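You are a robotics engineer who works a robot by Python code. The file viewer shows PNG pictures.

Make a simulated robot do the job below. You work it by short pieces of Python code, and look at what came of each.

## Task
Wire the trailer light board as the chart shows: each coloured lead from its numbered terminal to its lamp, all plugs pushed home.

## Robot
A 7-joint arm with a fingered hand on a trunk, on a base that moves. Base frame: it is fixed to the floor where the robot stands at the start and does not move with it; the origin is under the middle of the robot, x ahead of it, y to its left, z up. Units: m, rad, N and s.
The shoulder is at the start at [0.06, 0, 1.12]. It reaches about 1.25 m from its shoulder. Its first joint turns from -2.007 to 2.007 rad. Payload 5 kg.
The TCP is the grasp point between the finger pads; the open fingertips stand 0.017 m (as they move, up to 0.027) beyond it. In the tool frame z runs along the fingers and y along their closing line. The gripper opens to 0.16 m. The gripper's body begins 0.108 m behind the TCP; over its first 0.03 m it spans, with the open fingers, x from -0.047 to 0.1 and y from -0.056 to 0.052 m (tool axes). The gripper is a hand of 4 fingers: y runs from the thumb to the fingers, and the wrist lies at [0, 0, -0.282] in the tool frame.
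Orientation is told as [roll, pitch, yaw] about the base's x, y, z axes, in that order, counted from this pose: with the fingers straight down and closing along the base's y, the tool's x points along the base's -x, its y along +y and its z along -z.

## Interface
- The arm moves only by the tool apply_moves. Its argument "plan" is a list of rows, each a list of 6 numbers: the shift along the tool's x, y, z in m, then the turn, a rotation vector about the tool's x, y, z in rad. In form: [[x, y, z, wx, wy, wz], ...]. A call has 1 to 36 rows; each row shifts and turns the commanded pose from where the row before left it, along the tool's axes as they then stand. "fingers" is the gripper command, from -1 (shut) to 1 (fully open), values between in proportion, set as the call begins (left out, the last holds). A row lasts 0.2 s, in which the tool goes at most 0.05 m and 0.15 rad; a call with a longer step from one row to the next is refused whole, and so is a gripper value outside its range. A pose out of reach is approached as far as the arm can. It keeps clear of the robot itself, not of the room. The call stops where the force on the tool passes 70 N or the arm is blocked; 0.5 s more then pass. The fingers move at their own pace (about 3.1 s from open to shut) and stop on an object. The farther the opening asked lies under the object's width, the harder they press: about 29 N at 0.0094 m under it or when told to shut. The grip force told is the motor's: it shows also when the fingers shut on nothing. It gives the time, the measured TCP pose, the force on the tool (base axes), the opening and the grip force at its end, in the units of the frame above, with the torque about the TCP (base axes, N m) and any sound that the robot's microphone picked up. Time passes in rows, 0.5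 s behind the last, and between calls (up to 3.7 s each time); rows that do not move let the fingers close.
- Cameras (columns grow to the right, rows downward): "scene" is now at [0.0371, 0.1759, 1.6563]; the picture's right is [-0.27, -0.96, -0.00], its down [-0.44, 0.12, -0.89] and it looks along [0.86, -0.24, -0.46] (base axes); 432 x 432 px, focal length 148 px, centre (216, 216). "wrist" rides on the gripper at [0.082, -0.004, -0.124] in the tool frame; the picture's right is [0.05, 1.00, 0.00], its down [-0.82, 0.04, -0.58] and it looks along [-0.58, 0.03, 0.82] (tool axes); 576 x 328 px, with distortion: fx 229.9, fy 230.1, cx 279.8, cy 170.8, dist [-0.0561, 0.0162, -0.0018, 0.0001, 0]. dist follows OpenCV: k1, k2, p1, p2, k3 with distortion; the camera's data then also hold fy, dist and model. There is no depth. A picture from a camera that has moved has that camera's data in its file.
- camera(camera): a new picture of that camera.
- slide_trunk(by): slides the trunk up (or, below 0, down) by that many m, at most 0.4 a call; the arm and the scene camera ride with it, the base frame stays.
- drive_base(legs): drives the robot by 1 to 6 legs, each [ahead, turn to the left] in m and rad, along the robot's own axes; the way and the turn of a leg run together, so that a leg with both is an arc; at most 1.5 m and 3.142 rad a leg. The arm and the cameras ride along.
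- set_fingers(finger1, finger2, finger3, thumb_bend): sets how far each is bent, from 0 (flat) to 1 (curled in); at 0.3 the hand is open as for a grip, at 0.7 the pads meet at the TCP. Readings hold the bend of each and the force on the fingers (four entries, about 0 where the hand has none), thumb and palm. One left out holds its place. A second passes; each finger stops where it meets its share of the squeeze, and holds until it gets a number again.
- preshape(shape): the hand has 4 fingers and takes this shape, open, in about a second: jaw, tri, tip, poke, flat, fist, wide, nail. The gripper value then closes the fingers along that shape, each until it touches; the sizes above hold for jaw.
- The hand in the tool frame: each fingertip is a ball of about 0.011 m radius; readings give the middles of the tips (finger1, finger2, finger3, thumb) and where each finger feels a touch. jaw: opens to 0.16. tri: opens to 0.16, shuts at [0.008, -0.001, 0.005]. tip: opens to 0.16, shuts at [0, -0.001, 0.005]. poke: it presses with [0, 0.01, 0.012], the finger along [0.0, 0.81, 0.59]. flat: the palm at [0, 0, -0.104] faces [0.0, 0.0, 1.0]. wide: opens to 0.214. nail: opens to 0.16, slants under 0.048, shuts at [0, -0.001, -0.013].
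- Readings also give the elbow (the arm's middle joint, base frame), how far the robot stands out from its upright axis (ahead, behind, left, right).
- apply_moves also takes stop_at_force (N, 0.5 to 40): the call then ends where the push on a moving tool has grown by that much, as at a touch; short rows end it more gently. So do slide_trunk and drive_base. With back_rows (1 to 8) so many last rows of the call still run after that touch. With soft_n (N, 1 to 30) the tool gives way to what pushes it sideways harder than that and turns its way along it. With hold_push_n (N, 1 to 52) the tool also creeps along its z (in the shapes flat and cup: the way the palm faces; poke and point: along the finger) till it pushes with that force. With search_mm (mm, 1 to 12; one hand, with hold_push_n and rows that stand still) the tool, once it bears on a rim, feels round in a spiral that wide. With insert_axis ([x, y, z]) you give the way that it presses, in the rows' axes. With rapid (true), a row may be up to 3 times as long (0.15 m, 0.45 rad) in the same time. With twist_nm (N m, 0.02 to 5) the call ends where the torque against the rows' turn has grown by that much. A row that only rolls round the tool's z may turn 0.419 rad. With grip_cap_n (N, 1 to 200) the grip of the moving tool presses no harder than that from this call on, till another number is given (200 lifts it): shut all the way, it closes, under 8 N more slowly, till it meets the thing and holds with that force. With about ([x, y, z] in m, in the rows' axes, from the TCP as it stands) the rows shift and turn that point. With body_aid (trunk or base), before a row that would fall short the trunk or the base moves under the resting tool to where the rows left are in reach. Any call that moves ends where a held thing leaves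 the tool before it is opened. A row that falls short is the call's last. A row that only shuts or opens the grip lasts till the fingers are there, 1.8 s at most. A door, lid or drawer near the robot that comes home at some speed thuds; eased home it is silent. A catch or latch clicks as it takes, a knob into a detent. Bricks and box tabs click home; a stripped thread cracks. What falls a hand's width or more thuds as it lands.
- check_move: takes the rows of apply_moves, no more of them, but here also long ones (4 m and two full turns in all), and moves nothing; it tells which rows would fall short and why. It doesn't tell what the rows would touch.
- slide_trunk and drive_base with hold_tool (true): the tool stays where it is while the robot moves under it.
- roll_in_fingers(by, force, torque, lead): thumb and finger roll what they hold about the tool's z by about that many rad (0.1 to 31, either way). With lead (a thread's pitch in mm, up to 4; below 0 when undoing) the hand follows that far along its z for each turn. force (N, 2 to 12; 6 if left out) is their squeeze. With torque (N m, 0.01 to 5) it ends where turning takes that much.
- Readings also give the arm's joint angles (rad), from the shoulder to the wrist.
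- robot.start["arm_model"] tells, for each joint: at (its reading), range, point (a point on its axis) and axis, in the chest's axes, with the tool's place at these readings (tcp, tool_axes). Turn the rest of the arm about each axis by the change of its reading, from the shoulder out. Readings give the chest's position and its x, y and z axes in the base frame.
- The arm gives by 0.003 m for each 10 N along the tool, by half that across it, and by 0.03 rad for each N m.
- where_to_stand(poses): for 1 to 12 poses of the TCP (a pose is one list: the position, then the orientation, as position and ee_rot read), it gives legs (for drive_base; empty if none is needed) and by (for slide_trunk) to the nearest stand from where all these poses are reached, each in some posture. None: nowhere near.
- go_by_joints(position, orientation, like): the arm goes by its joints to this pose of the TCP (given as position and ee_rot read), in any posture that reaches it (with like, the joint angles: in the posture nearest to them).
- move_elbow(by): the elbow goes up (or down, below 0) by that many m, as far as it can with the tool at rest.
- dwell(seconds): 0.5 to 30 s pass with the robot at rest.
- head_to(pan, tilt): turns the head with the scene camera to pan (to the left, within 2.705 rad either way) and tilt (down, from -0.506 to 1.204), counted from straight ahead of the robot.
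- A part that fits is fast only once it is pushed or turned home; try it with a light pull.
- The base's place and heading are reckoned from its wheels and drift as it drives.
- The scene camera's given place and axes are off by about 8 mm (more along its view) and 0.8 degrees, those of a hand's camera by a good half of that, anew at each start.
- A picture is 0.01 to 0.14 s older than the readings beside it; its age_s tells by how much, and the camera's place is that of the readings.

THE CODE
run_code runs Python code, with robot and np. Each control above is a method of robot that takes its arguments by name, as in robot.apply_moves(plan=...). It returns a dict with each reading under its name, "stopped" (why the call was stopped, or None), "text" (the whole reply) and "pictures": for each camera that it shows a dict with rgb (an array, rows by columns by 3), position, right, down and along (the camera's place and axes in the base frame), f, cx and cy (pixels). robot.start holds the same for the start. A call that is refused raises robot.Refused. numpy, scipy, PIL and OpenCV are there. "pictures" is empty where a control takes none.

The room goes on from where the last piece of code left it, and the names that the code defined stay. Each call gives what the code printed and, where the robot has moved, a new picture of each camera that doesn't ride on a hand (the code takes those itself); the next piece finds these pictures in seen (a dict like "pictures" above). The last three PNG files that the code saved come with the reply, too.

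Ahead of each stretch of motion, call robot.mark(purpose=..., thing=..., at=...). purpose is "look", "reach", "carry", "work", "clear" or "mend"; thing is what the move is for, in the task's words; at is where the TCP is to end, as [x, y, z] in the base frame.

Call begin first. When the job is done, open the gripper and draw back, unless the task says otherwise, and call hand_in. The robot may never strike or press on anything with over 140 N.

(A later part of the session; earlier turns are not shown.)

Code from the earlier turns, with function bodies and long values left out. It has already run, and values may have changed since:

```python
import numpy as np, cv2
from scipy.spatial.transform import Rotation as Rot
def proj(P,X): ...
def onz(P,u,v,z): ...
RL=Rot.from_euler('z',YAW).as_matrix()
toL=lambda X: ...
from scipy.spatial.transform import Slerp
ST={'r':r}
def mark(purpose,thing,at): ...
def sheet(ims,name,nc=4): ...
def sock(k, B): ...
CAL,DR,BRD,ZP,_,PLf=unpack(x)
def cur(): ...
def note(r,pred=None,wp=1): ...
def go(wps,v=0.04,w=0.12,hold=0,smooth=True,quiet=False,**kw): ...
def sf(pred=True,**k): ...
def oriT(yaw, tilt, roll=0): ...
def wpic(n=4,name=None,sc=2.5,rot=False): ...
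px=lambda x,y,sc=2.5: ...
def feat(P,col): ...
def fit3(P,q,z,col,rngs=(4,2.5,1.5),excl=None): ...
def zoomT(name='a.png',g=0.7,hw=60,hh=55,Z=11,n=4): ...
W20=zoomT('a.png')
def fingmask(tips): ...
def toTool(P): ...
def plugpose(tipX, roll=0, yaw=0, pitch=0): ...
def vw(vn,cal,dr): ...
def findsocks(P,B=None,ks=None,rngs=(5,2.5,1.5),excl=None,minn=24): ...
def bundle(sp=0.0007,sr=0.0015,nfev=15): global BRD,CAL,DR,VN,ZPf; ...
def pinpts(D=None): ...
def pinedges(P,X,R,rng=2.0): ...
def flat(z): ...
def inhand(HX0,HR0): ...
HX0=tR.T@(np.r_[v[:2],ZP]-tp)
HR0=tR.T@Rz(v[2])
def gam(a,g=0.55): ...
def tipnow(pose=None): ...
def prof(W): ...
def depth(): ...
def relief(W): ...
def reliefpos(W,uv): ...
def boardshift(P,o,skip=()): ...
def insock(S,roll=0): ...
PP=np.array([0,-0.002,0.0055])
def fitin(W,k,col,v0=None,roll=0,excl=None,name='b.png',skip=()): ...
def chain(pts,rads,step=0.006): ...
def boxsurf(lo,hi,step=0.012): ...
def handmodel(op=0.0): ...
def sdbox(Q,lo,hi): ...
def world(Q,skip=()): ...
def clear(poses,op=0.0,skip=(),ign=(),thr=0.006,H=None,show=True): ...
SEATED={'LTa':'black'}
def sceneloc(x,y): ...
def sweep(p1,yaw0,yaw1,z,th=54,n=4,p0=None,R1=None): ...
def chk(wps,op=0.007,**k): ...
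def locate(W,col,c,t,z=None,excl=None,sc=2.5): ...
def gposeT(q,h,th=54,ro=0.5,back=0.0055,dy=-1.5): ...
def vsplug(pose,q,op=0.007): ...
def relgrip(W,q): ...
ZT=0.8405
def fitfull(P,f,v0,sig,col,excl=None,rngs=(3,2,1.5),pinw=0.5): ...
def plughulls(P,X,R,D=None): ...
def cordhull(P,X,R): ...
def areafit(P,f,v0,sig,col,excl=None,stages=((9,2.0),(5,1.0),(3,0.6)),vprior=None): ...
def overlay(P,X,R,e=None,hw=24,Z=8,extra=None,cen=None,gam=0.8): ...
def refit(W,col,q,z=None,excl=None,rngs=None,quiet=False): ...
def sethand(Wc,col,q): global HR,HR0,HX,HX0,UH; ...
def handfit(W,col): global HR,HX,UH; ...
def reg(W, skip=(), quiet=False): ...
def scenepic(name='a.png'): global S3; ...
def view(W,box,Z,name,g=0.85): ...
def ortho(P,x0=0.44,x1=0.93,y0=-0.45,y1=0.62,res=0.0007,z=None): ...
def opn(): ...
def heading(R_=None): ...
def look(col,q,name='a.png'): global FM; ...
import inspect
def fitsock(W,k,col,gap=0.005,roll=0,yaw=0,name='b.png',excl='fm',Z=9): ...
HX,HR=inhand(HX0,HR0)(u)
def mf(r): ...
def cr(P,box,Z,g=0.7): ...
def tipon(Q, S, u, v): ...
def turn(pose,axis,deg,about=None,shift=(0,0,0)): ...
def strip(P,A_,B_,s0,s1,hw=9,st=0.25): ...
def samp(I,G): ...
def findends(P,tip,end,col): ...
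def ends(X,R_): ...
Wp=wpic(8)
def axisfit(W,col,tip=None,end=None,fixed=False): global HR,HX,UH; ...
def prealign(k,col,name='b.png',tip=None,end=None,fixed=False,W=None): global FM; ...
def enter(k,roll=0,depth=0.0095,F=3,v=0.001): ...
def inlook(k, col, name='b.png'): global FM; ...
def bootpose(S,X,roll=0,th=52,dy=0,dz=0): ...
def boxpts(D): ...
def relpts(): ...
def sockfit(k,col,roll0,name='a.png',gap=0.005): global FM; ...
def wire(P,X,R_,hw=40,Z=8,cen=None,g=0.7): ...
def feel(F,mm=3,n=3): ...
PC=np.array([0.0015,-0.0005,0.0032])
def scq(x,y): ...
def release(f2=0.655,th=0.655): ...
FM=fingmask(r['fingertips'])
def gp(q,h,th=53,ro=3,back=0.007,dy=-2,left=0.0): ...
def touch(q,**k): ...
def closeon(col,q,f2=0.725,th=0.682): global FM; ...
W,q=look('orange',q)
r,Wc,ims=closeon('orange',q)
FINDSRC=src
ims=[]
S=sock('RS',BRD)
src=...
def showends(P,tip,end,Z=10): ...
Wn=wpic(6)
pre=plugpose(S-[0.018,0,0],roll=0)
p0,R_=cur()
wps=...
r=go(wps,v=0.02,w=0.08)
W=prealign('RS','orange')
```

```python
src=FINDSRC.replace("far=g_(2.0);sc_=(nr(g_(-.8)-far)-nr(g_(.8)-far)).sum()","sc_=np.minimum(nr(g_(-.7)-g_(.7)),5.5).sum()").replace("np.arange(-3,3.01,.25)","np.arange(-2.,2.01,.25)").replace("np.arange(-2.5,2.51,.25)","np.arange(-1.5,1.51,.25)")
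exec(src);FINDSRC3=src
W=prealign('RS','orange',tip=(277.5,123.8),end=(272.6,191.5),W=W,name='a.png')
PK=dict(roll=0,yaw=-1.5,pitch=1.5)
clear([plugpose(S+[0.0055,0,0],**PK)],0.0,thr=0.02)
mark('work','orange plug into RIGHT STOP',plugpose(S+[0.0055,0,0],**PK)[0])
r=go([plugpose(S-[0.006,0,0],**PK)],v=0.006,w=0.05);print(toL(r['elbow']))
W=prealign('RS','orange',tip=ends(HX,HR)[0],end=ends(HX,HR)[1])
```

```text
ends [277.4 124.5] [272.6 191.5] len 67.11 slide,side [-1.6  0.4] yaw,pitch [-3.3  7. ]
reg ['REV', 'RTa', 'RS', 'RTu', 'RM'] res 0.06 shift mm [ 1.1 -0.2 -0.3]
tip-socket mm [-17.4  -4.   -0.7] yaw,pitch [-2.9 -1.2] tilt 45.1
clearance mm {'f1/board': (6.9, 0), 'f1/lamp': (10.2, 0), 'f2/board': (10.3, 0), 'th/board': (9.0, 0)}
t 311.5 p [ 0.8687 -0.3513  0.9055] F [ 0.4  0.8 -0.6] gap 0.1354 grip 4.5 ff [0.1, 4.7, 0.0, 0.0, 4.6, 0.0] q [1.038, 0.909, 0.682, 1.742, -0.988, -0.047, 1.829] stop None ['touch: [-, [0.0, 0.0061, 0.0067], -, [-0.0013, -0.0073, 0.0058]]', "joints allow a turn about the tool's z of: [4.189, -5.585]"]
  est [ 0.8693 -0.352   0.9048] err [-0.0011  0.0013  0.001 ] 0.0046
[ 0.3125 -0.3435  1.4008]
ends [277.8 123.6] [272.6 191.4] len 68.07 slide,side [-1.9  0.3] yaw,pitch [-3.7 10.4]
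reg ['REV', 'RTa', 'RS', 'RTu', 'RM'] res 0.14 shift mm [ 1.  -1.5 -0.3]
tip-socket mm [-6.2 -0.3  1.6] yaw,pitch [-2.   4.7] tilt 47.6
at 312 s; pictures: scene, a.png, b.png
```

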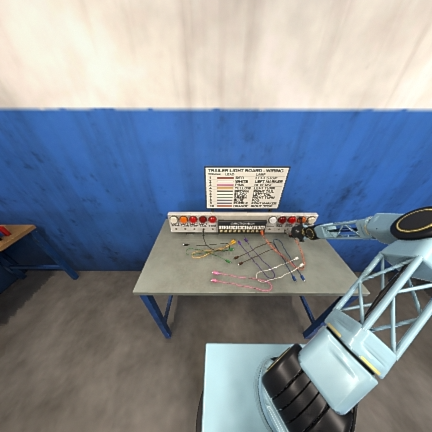

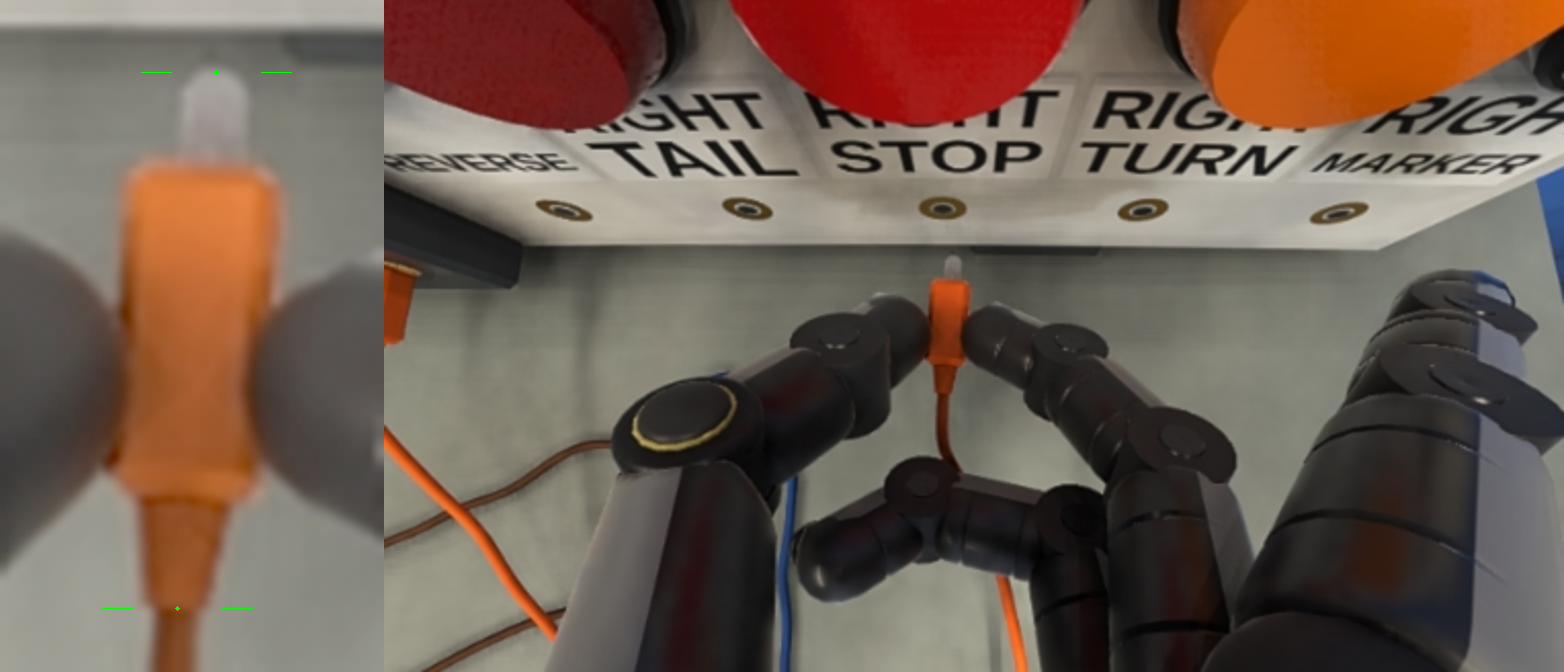

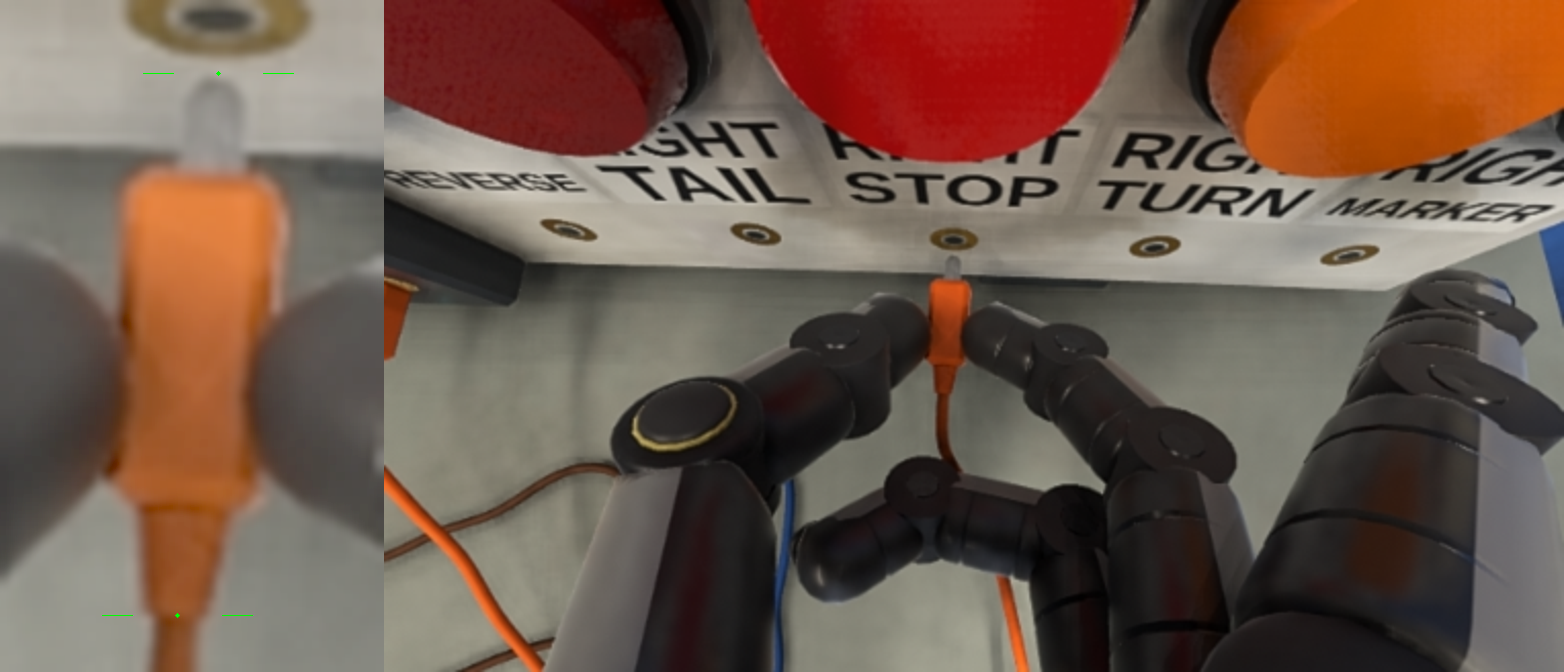

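```python
axisfit(W,'orange',(277.5,123.9),(272.6,191.5),True)
def enter(k,PK={},depth=0.0075,F=2.5,v=0.0009):
    S=sock(k,BRD)
    go([plugpose(S-[0.0015,0,0],**PK)],v=0.004,w=0.03,smooth=False,quiet=True)
    r=go([plugpose(S+[depth,0,0],**PK)],v=v,smooth=False,stop_at_force=F,quiet=True)
    print('stopped' if r['stopped'] else 'no stop',(np.array(r['force'])@RL).round(1),r['finger forces'],'tip',((tipnow()-S)*1000).round(1),[l for l in r['text'].split('\n') if l.startswith(('touch','heard'))]);return r
def inlook(k,col,name='b.png'):
    global FM
    FM=fingmask(ST['r']['fingertips']);W=wpic(6);Q,pose,o=reg(W,skip=(k,),quiet=True);S=sock(k,BRD);ST['est']=pose
    t_,e_=ends(HX,HR);su=proj(Q,S)[0];_,e2=findends(W,t_,e_,col)
    zE=(pose[0]+pose[1]@(HX-HR[:,0]*0.0236))[2];E=onz(Q,*e2,zE);d_=S-E
    gap=np.linalg.norm(d_)-0.0366;yaw=np.degrees(np.arctan2(d_[1],d_[0])-BRD[3]);pit=np.degrees(np.arcsin(d_[2]/np.linalg.norm(d_)))
    print(k,'gap',round(gap*1000,1),'yaw',round(yaw,1),'pitch',round(pit,1),'boot-socket',(-d_*1000).round(1),'rigid tip',((tipnow(pose)-S)*1000).round(1),'boot moved px',(e2-e_).round(1),'rings',len(o))
    im=showends(W,su,e2,8);x0,y0=int(su[0])-21,int(su[1])-14;sheet([np.hstack([im,cr(W,(x0,y0,x0+42,y0+42),16,0.6)])],name);return W,E,gap,yaw,pit
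PK=dict(roll=0,yaw=-1.5,pitch=2)
r=enter('RS',PK);W,E,gap,yaw,pit=inlook('RS','orange')
```

```text
ends [277.5 123.9] [272.6 191.5] len 67.78 slide,side [-1.8  0.3] yaw,pitch [-3.4  9.3]
stopped [-1.8  0.6 -0.6] [0.0, 4.8, 0.0, 0.0, 4.9, 0.1] tip [ 2.3  0.3 -0.1] ['touch: [-, [0.0003, 0.0064, 0.0075], -, [-0.0011, -0.0063, 0.006]]']
RS gap 8.0 yaw -1.2 pitch 2.3 boot-socket [-44.6   0.9  -1.8] rigid tip [ 2.9 -0.1 -0.2] boot moved px [0.5 0.4] rings 4
at 315 s; pictures: scene, b.png
```

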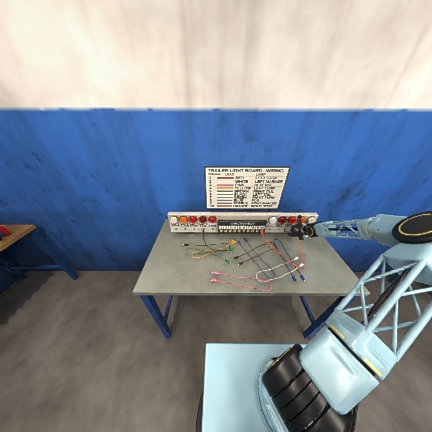

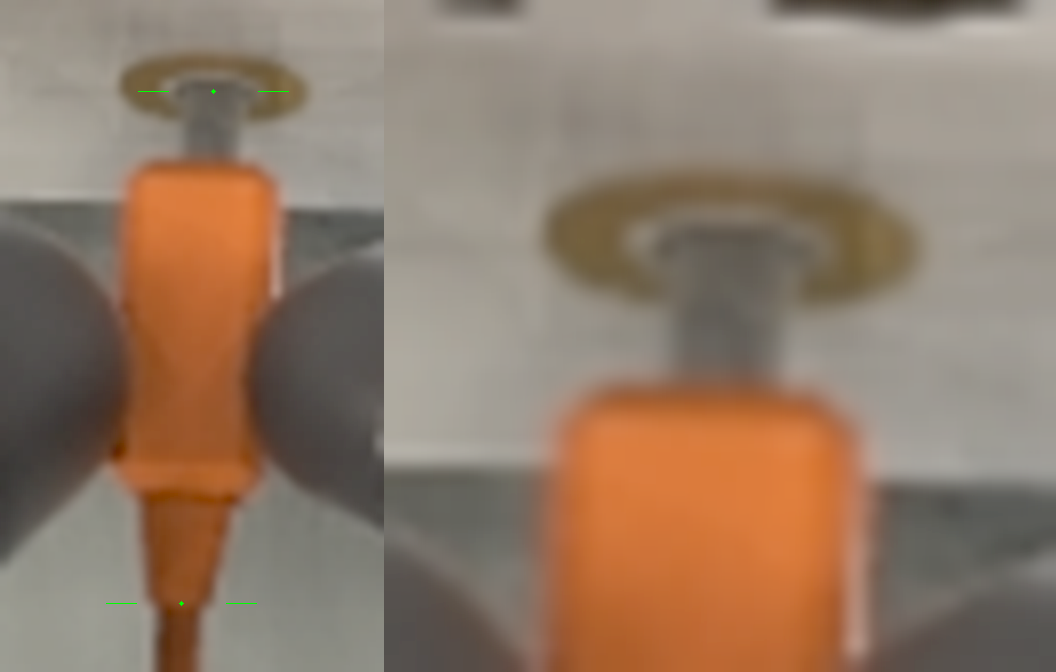

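```python
p0,R_=cur()
r=go([(p0+[0.0022,0,0.0007],R_)],v=0.0006,smooth=False,hold=3);print(mf(r),r['fingertips'])
W,E,gap,yaw,pit=inlook('RS','orange')
```

```text
t 316.7 p [ 0.8791 -0.3532  0.9056] F [-2.9  0.3 -0.9] gap 0.1348 grip 5.7 ff [0.0, 5.9, 0.0, 0.0, 5.7, 0.0] q [1.058, 0.948, 0.749, 1.696, -0.997, 0.044, 1.815] stop None ['mean force: [-0.85, -1.95, -0.31]', 'touch: [-, [0.0008, 0.0067, 0.006], -, [-0.0021, -0.0067, 0.0048]]', "joints allow a turn about the tool's z of: [3.491, -5.236]"]
  est [ 0.8805 -0.3524  0.9051] err [-0.0021 -0.0007  0.0007] 0.0032
[-2.12 -0.19 -0.31] [[0.0295, 0.128, -0.0177], [-0.0004, 0.0148, 0.0058], [-0.0296, -0.0259, -0.0536], [-0.0003, -0.0183, 0.0039]]
RS gap 7.1 yaw -1.0 pitch 2.1 boot-socket [-43.7   0.7  -1.6] rigid tip [ 4.6 -0.2  0. ] boot moved px [0.6 1.6] rings 3
at 317 s; pictures: scene, b.png
```

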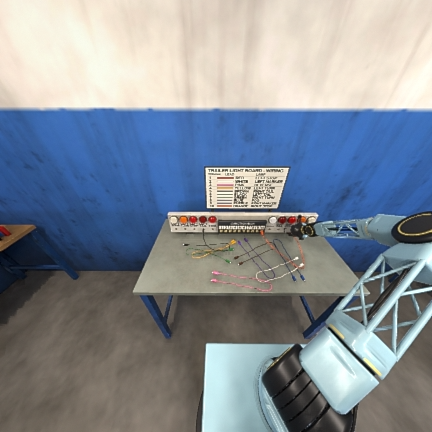

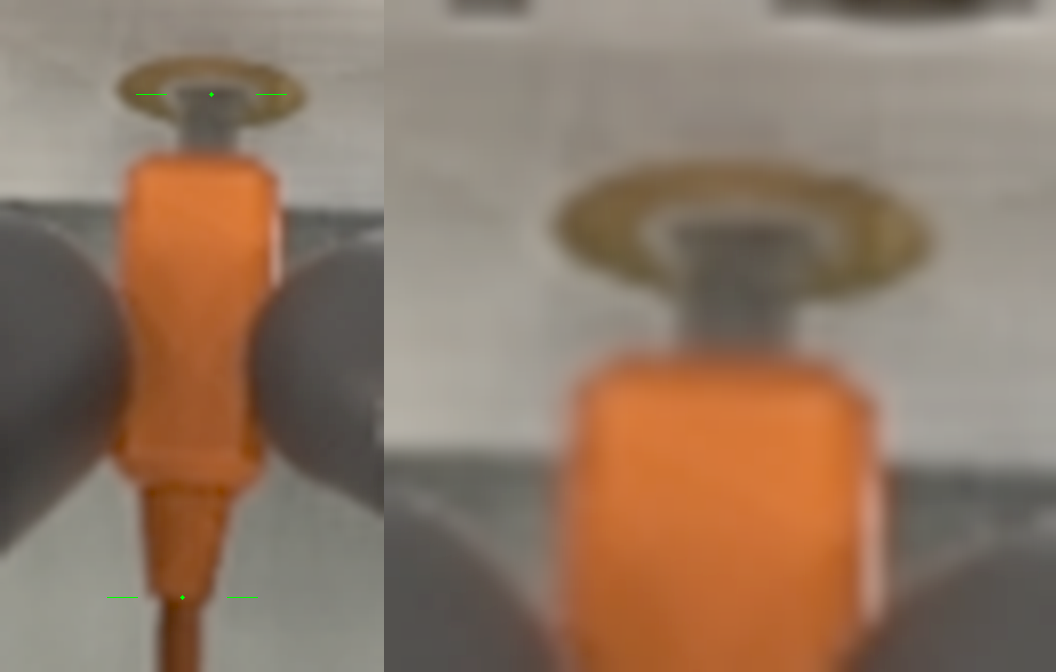

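```python
p0,R_=cur()
r=go([(p0+[0.0038,0,-0.0002],R_)],v=0.0008,smooth=False,hold=2);print(mf(r),r['fingertips'])
W,E,gap,yaw,pit=inlook('RS','orange')
```

```text
t 318.1 p [ 0.8819 -0.3525  0.9063] F [-4.9 -0.4  0.8] gap 0.1348 grip 5.9 ff [0.0, 6.6, 0.1, 0.1, 6.5, 0.0] q [1.058, 0.951, 0.754, 1.689, -0.995, 0.052, 1.812] stop None ['mean force: [-2.45, -4.63, 0.45]', 'touch: [-, [-0.0001, 0.0069, 0.0057], -, [-0.0015, -0.0058, 0.0055]]', "joints allow a turn about the tool's z of: [4.887, -5.061]"]
  est [ 0.8836 -0.3524  0.9047] err [-0.0026  0.0001  0.0021] 0.0031
[-5.24 -0.06  0.45] [[0.0295, 0.128, -0.0177], [-0.0004, 0.0148, 0.0058], [-0.0296, -0.0259, -0.0536], [-0.0003, -0.0183, 0.0039]]
RS gap 5.8 yaw -0.6 pitch 1.0 boot-socket [-42.4   0.4  -0.7] rigid tip [ 7.  -0.3  0.9] boot moved px [0.8 3.3] rings 3
at 318 s; pictures: scene, b.png
```

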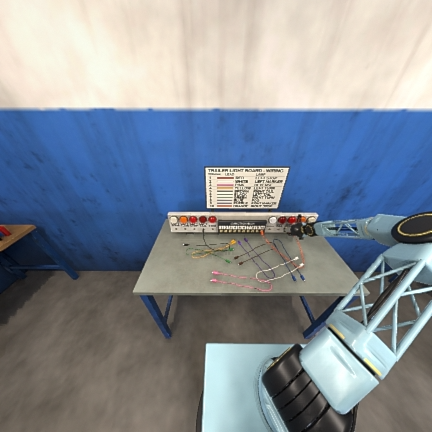

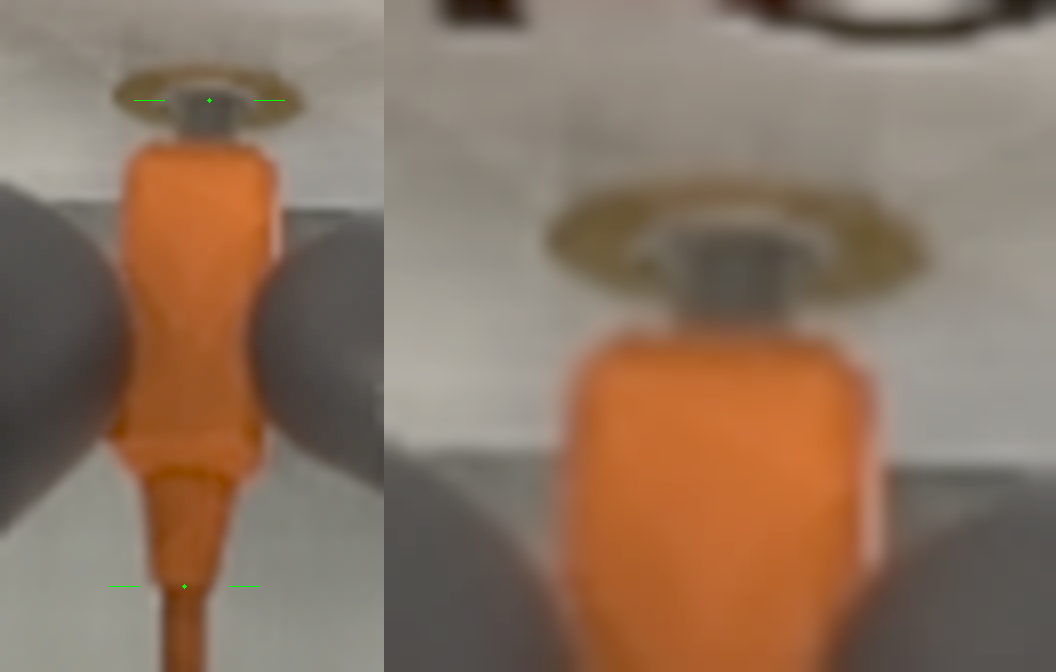

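```python
def toboot(k,col,roll=0,th=52,gap=0.0055,dz=-0.0025,r0=0):
    S=sock(k,BRD);p0,R_=cur();r=release(0.652,0.652);bp=bootpose(S,-(gap+0.0345),roll,th,dz=dz)
    p0,R_=cur();mid=(p0+(bp[0]-p0)*[0.65,0.5,0.35],Slerp([0,1],Rot.from_matrix([R_,bp[1]]))(0.5).as_matrix())
    r=go([mid,bp],v=0.007,w=0.06,quiet=True,grip_cap_n=16);print((np.array(r['force'])@RL).round(1),r['finger forces'])
    return sockfit(k,col,r0,gap=gap)
v=toboot('RS','orange')
```

```text
[ 0.6 -0.6  0.4] [0.0, 0.0, 0.0, 0.0, 0.0, 0.1]
RS gap 4.6 yaw,pitch,roll [-1.8 11.6 -7.2] side 0.0 rms 0.09 dil 0.19 PC-S [-38.6   0.5  -3.1] rings 4
at 321 s; pictures: scene, a.png
```

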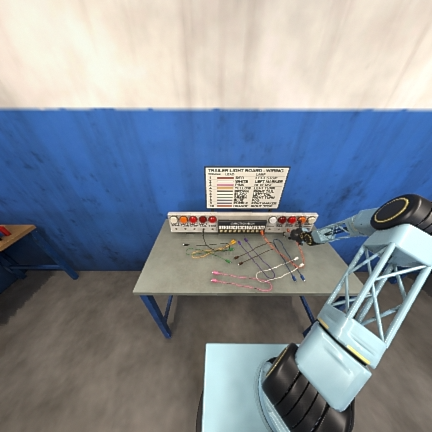

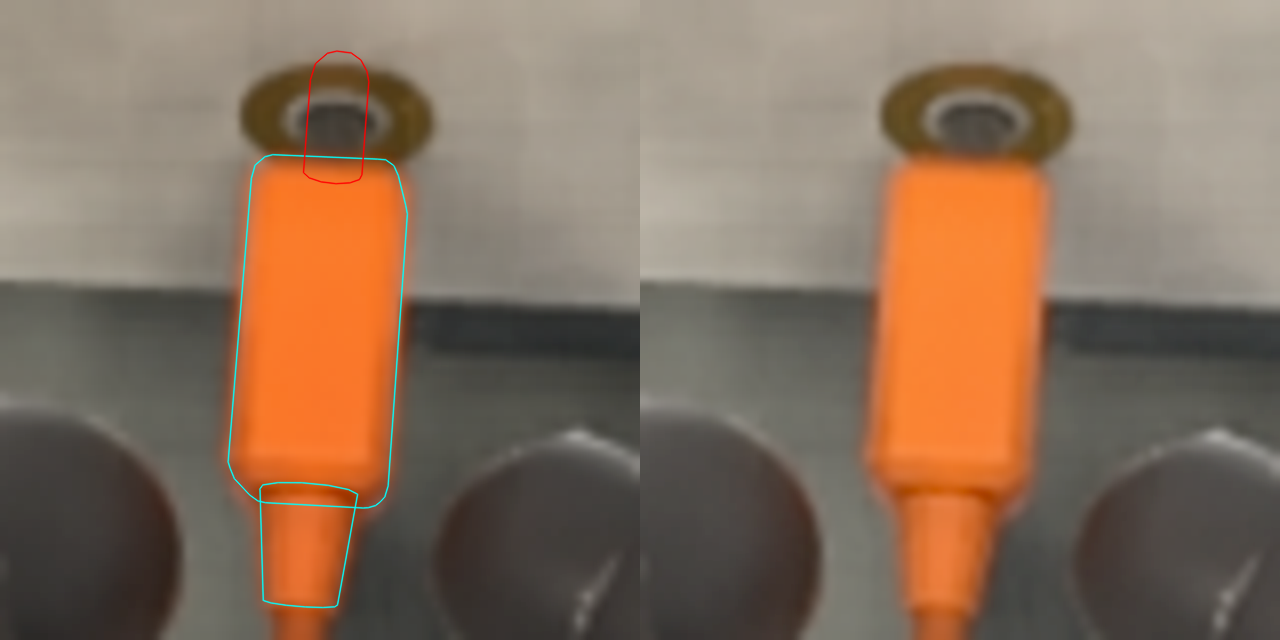

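```python
def home(k,col,v,roll=0,th=52,lift=None,r0=0,F=19):
    S=sock(k,BRD);p0,R_=cur();c=p0+R_@PC-S
    r=robot.set_fingers(finger2=0.73,thumb_bend=0.698);note(r,cur(),3);print('closed',r['finger forces'],r['fingertips'][1],r['fingertips'][3],(np.array(r['force'])@RL).round(1))
    sh=np.array([0,0.0003-c[1],(-0.0002-c[2]) if lift is None else lift]);X1=-0.028-c[0]
    r=go([(p0+sh+[0.001,0,0],R_),(p0+sh+[X1,0,0],R_)],v=0.0014,smooth=False,stop_at_force=F,quiet=True)
    snap='snap' in r['text'];print('SNAP' if snap else 'no snap',(np.array(r['force'])@RL).round(1),r['finger forces'],r['stopped'],[l for l in r['text'].split('\n') if l.startswith(('touch','heard'))])
    if snap:
        p1,R1=cur();r=go([(p1+[-0.0125,0,0],R1)],v=0.003,smooth=False,quiet=True);print('pull',(np.array(r['force'])@RL).round(1),r['finger forces'],[l for l in r['text'].split('\n') if l.startswith('heard')])
    v=sockfit(k,col,r0,gap=0.0 if snap else 0.004)
    if snap and v[0]<0.0015:SEATED[k]=col
    return r,v
r,v=home('RS','orange',v)
```

```text
closed [0.0, 4.6, 0.0, 0.0, 4.6, 0.0] [0.0, 0.0129, 0.0049] [0.0001, -0.0136, 0.0038] [-1.4  0.8 -0.5]
no snap [-2.3  0.  -0.9] [0.0, 5.2, 0.0, 0.1, 6.0, 0.1] None ['touch: [-, [0.0002, 0.0077, 0.0053], -, [0.0, -0.0065, 0.0067]]']
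RS gap 3.9 yaw,pitch,roll [4.1 5.6 6.5] side -0.1 rms 0.1 dil -0.1 PC-S [-27.    0.    0.1] rings 4
at 325 s; pictures: scene, a.png
```

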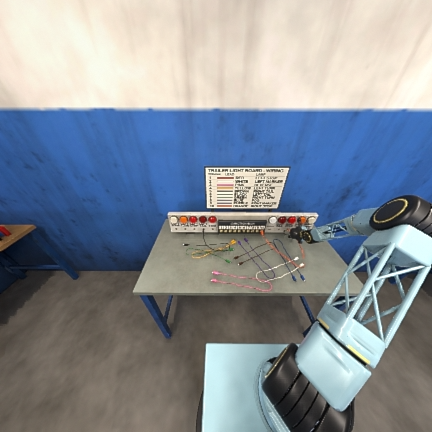

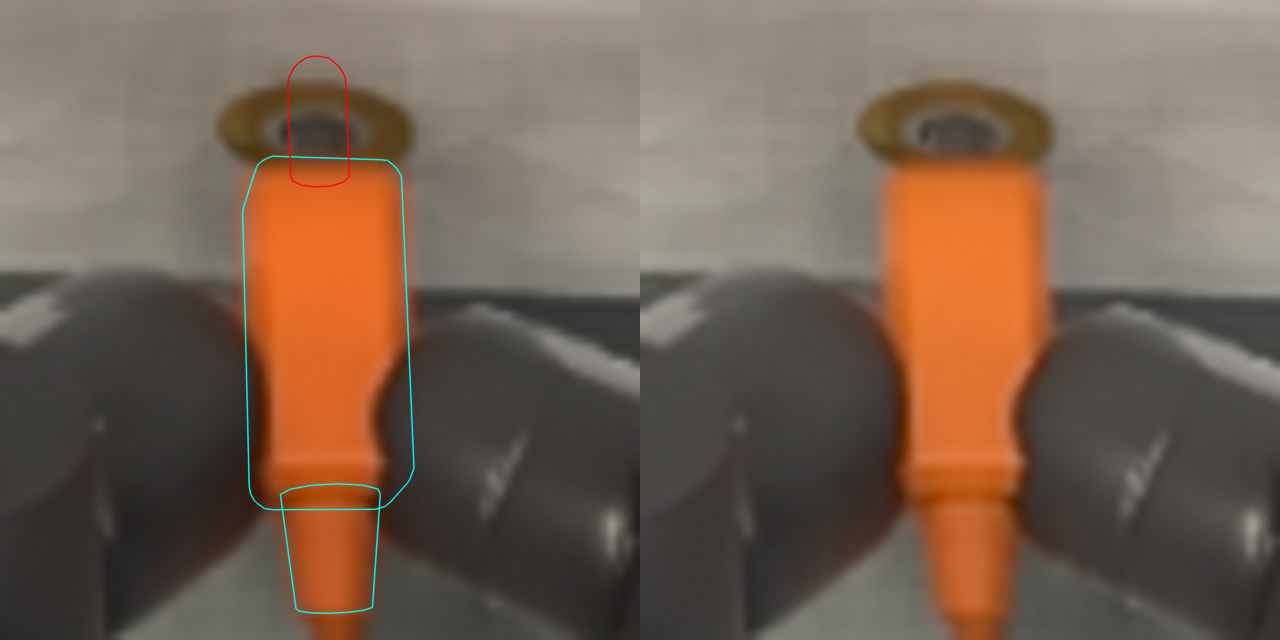

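```python
mark('mend','orange plug in RIGHT STOP',bootpose(S,-0.033)[0])
v=toboot('RS','orange',gap=0.0048,dz=-0.006)
```

```text
[-0.  -0.8  0. ] [0.0, 0.0, 0.0, 0.0, 0.1, 0.1]
RS gap 4.0 yaw,pitch,roll [0.1 4.6 8.6] side 0.1 rms 0.09 dil 0.15 PC-S [-39.4  -0.6  -6.2] rings 4
at 328 s; pictures: scene, a.png
```

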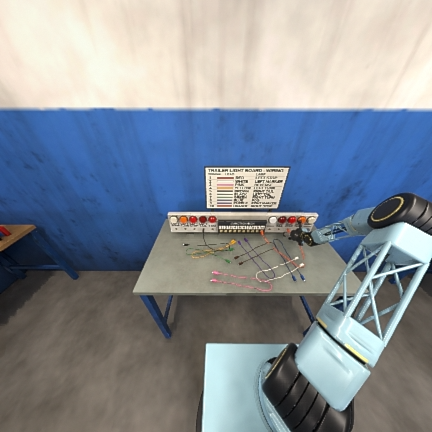

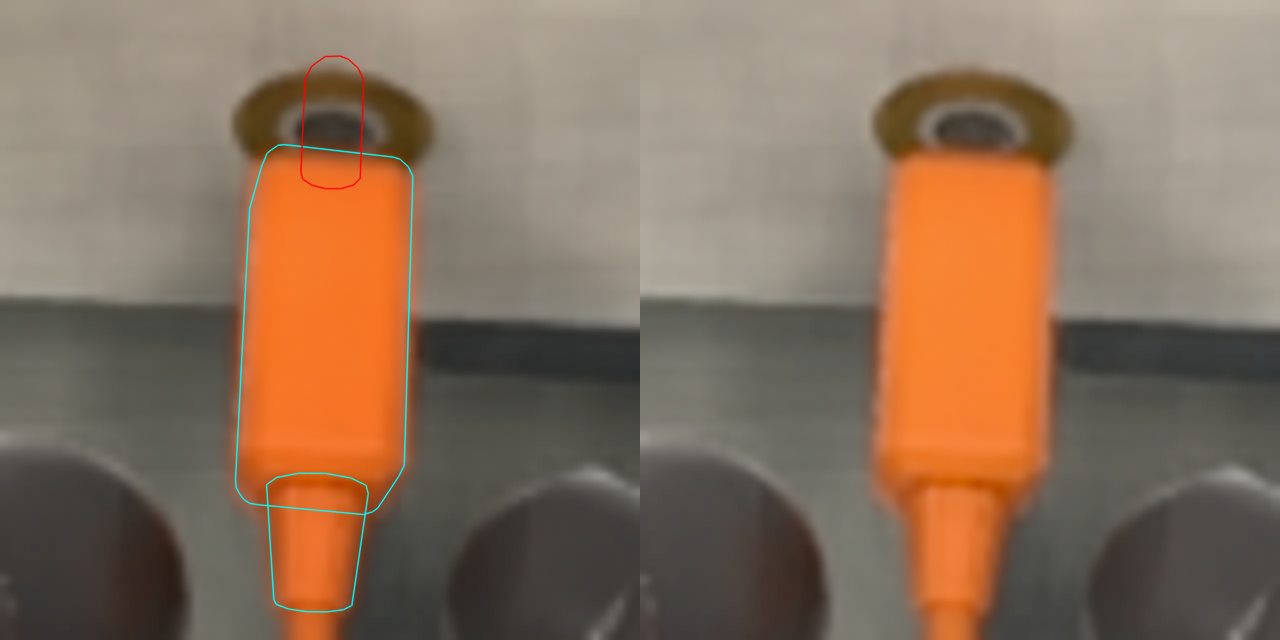

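```python
r=go([bootpose(S,-0.0385,dy=0.0,dz=-0.005)],smooth=False,quiet=True,grip_cap_n=26)
r=sf(finger2=0.745,thumb_bend=0.70)
v=sockfit('RS','orange',5,gap=0.004)
```

```text
t 330.1 p [ 0.8656 -0.352   0.8922] F [-3.1  1.4  0.2] gap 0.131 grip 9.4 ff [0.0, 9.2, 0.0, 0.0, 10.3, 0.1] q [0.864, 0.846, 0.417, 1.792, -0.86, -0.29, 1.794] stop None ['mean force: [-1.24, -1.21, 0.17]', 'touch: [-, [0.0036, 0.0054, 0.0067], -, [0.0041, -0.0064, 0.0102]]']
   [[0.0297, 0.1264, -0.017], [-0.0003, 0.0101, 0.0037], [-0.0296, -0.0259, -0.0536], [-0.0006, -0.0146, 0.0051]] [0.0, 0.71, 1.0, 0.36]
RS gap 4.7 yaw,pitch,roll [-0.7  2.   3.5] side 0.3 rms 0.07 dil 0.43 PC-S [-39.5   0.3  -4.9] rings 4
at 330 s; pictures: scene, a.png
```

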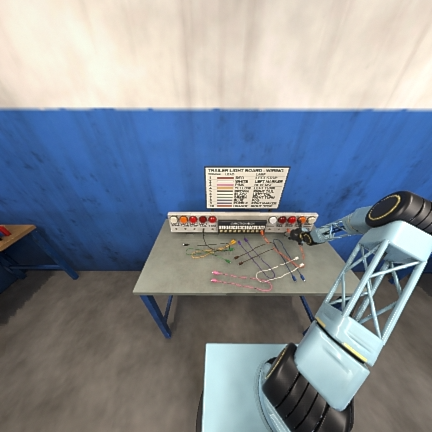

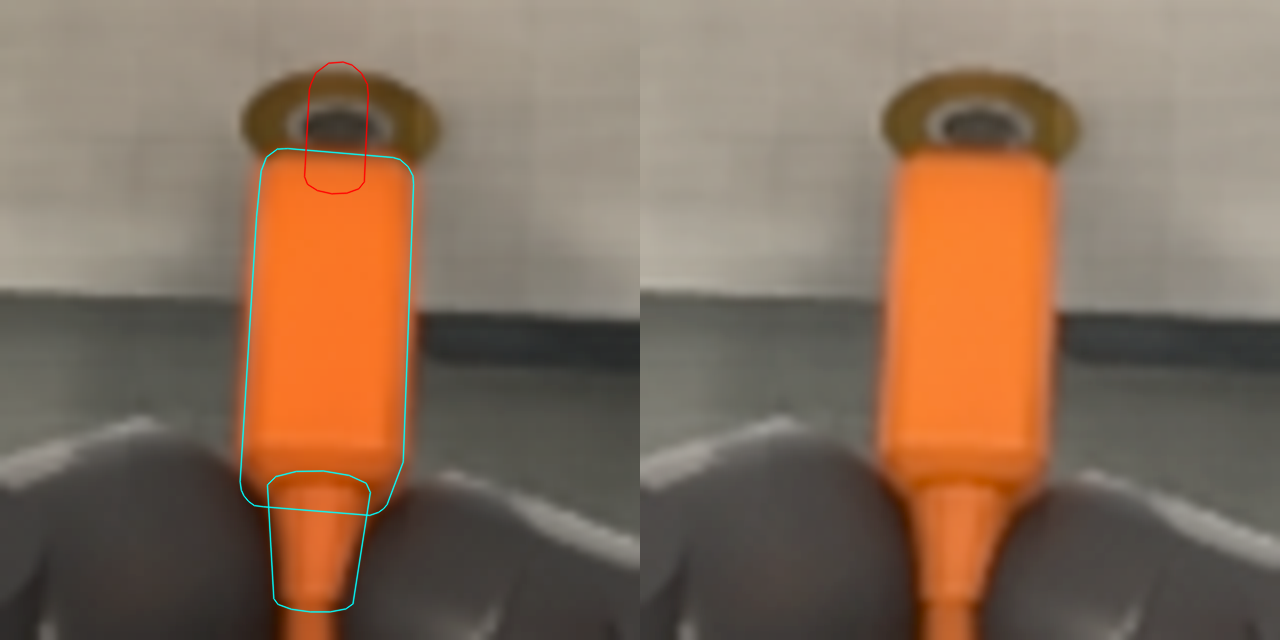

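```python
def push(k,col,lift=0.001,dy=0.0,d=0.0115,r0=0,F=21):
    S=sock(k,BRD);p0,R_=cur();sh=np.array([0,dy,lift])
    r=go([(p0+sh+[0.0012,0,0],R_),(p0+sh+[d,0,0],R_)],v=0.0014,smooth=False,stop_at_force=F,quiet=True)
    snap='snap' in r['text'];print('SNAP' if snap else 'no snap',(np.array(r['force'])@RL).round(1),r['finger forces'],bool(r['stopped']),[l for l in r['text'].split('\n') if l.startswith(('touch','heard'))])
    if snap:
        p1,R1=cur();f_=-(np.array(r['force'])@RL)[0];r=go([(p1+[-0.003-f_*0.0006,0,0],R1)],v=0.003,smooth=False,quiet=True);print('pull',(np.array(r['force'])@RL).round(1),r['finger forces'],[l for l in r['text'].split('\n') if l.startswith('heard')])
    v=sockfit(k,col,r0,gap=0.0 if snap else 0.004)
    if snap and v[0]<0.0015:SEATED[k]=col
    return r,v
mark('work','orange plug into RIGHT STOP',cur()[0]+[0.006,0,0])
r,v=push('RS','orange');print(SEATED)
```

```text
SNAP [-19.6   2.7   0.1] [0.1, 14.8, 0.0, 0.0, 15.0, 0.0] False ['touch: [-, [0.0048, 0.0073, 0.0092], -, [0.0055, -0.0059, 0.0102]]', 'heard: snap']
pull [ 8.  -0.5 -0.3] [0.1, 1.5, 0.1, 0.0, 2.0, 0.0] []
RS gap 0.8 yaw,pitch,roll [-3.7 -4.8 -1. ] side 0.4 rms 0.1 dil 0.64 PC-S [-37.6   0.2  -3.5] rings 4
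{'LTa': 'black', '10': 'orange', 'RS': 'orange'}
at 334 s; pictures: scene, a.png
```

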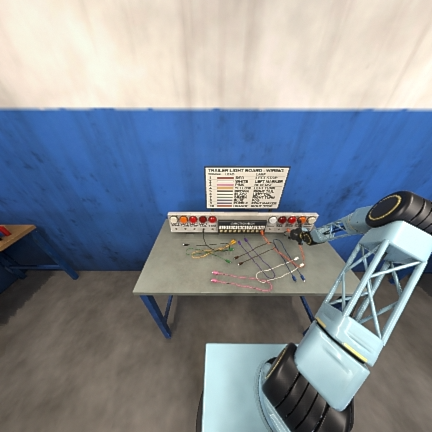

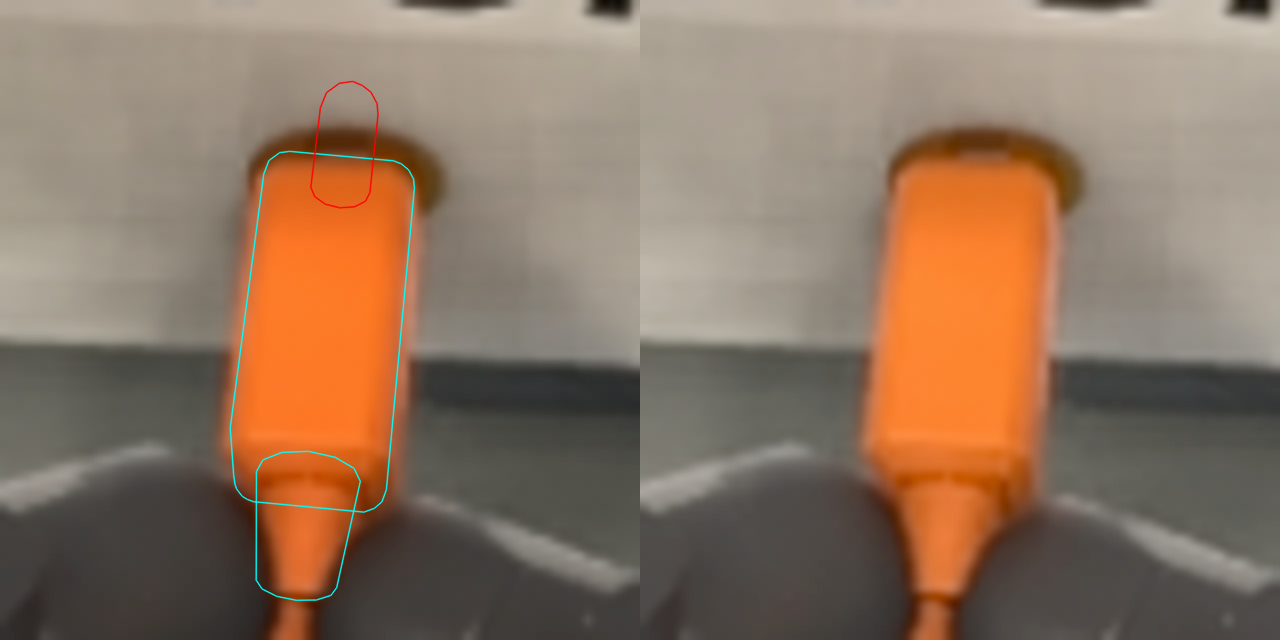

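```python
r=release();print((np.array(r['force'])@RL).round(1))
v=sockfit('RS','orange',0,gap=0.0);scenepic('b.png')
```

```text
[-0.4  0.3  0.4]
RS gap 0.5 yaw,pitch,roll [-3.1 -4.1 -5.8] side 0.7 rms 0.13 dil 0.28 PC-S [-41.7  -0.3  -3.8] rings 4
at 335 s; pictures: scene, a.png, b.png
```

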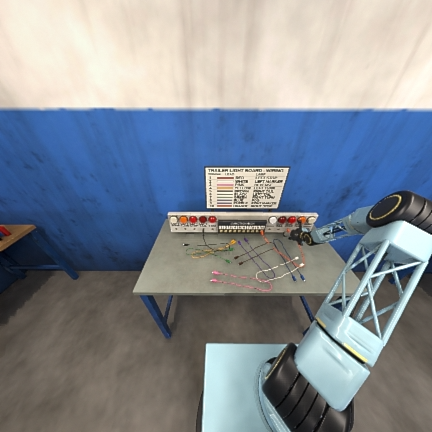

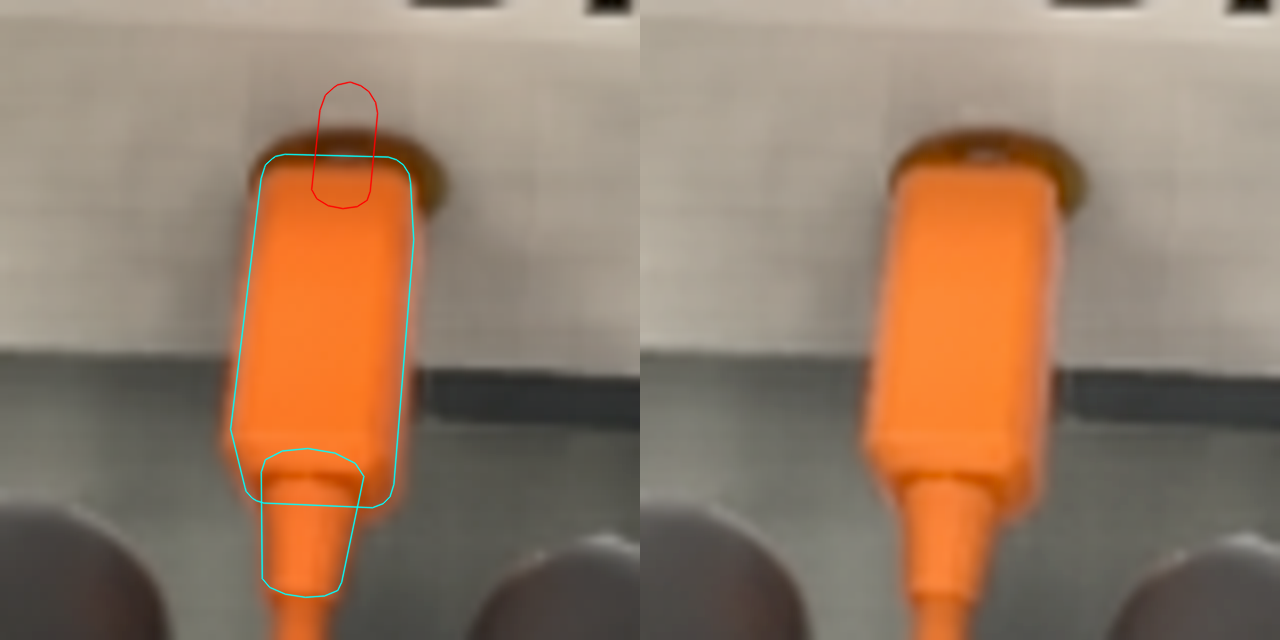

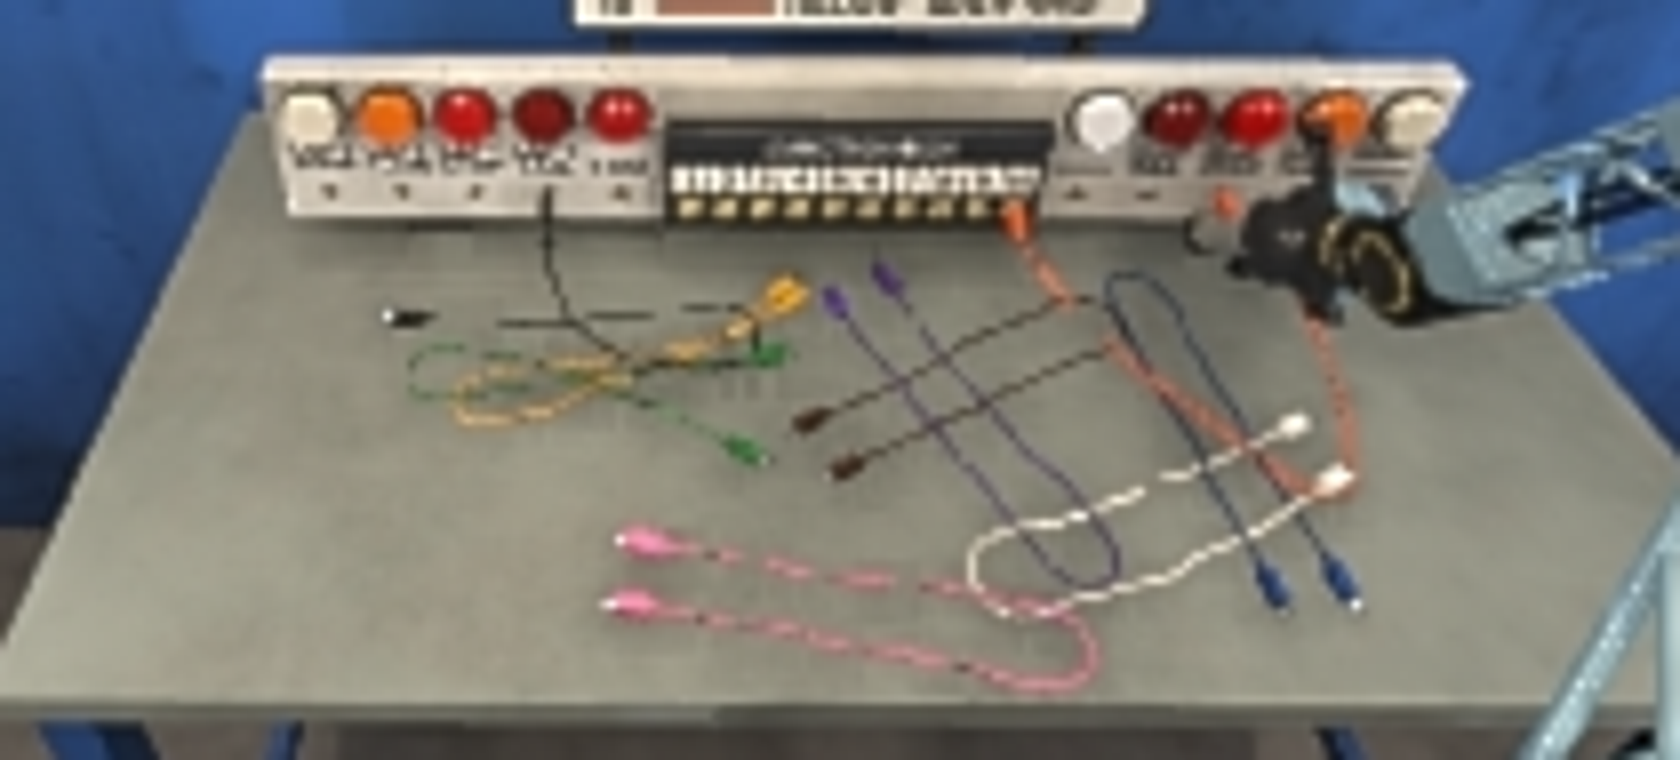

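```python
r=go([bootpose(S,-0.0352,dy=0.0008,dz=-0.0035)],v=0.005,smooth=False,quiet=True)
r=sf(finger2=0.745,thumb_bend=0.70)
p0,R_=cur();r=go([(p0+[0.005,-0.0008,-0.0005],R_)],v=0.0014,smooth=False,stop_at_force=12)
r=release();v=sockfit('RS','orange',0,gap=0.0)
```

```text
t 336.9 p [ 0.8692 -0.352   0.8904] F [-3.7  0.7 -0.3] gap 0.1311 grip 10.8 ff [0.1, 11.3, 0.0, 0.0, 9.3, 0.0] q [0.885, 0.859, 0.445, 1.784, -0.878, -0.283, 1.798] stop None ['mean force: [-0.11, -1.73, 0.18]', 'touch: [-, [0.0048, 0.0042, 0.0072], -, [0.0042, -0.0061, 0.0082]]']
   [[0.0297, 0.1264, -0.017], [-0.0004, 0.0075, 0.0009], [-0.0296, -0.0259, -0.0536], [0.0, -0.0134, 0.0046]] [0.0, 0.72, 1.0, 0.36]
t 338.2 p [ 0.8697 -0.353   0.8909] F [-14.7  -0.   -1.2] gap 0.1316 grip 14.1 ff [0.1, 17.1, 0.0, 0.1, 11.2, 0.0] q [0.887, 0.862, 0.45, 1.777, -0.883, -0.274, 1.799] stop None ['touch: [-, [0.0059, 0.0039, 0.0067], -, [0.0057, -0.0074, 0.0087]]', "joints allow a turn about the tool's z of: [4.189, -6.283]"]
  est [ 0.8701 -0.3535  0.8912] err [-0.0054 -0.0001 -0.0006] 0.0062
RS gap -0.6 yaw,pitch,roll [-1.4  0.9 -8.2] side 0.4 rms 0.11 dil 0.21 PC-S [-29.6   0.4  -3.5] rings 4
at 340 s; pictures: scene, a.png
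```

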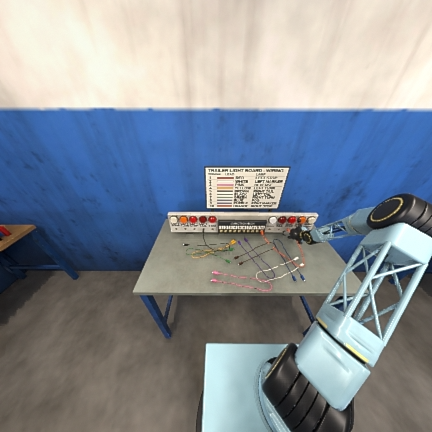

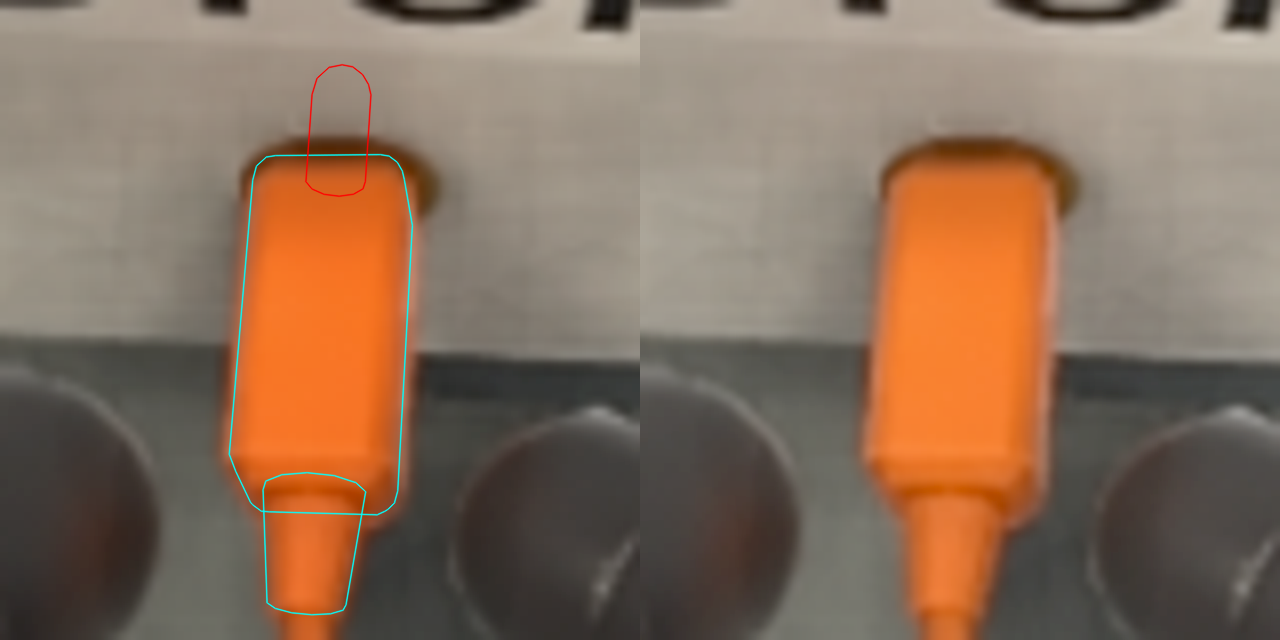

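```python
_hm=handmodel
F1B=[0.0]
def handmodel(op=0.0):
    H=_hm(op)
    if F1B[0]>0.2:
        o_=(0.69-F1B[0])*0.205
        H['f1']=np.r_[chain([(.03,.0135+o_,.0075),(.03,.035+o_*.8,-.012),(.03,.053+o_*.5,-.05),(.03,.045,-.11)],[.011,.0115,.013,.014]),[[.03+s_*.0055,.0125+o_,.0205,0] for s_ in(-1,1)]]
    return H
def bootpose(S,X,roll=0,th=52,dy=0,dz=0):
    R_=oriT(np.degrees(BRD[3]),th,roll);return S+np.array([X,dy,dz])-R_@PC,R_
q=np.array([0.833,-0.017,np.radians(26)]);qA=np.array([0.811,0.03,np.radians(25)])
for b_ in(0,0.5,0.58,0.64):
    F1B[0]=b_;print(b_,end=' ');clear([gp(q,0),gp(q,0.03)],0.005,thr=0.02)
print(vsplug(gp(q,0),qA,0.005))
F1B[0]=0
```

```text
0 clearance mm {'f1/board': (17.1, 0), 'f1/box': (-4.9, 0), 'f1/plugs': (-10.0, 0), 'f2/table': (0.2, 0), 'f3/table': (5.0, 0), 'th/table': (0.5, 0)}
0.5 clearance mm {'f1/box': (8.0, 0), 'f2/table': (0.2, 0), 'f3/table': (5.0, 0), 'th/table': (0.5, 0)}
0.58 clearance mm {'f1/box': (14.7, 0), 'f2/table': (0.2, 0), 'f3/table': (5.0, 0), 'th/table': (0.5, 0)}
0.64 clearance mm {'f1/box': (19.7, 0), 'f2/table': (0.2, 0), 'f3/table': (5.0, 0), 'th/table': (0.5, 0)}
{'th': 8.4}
at 340 s; pictures: none, as the robot has not moved
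```

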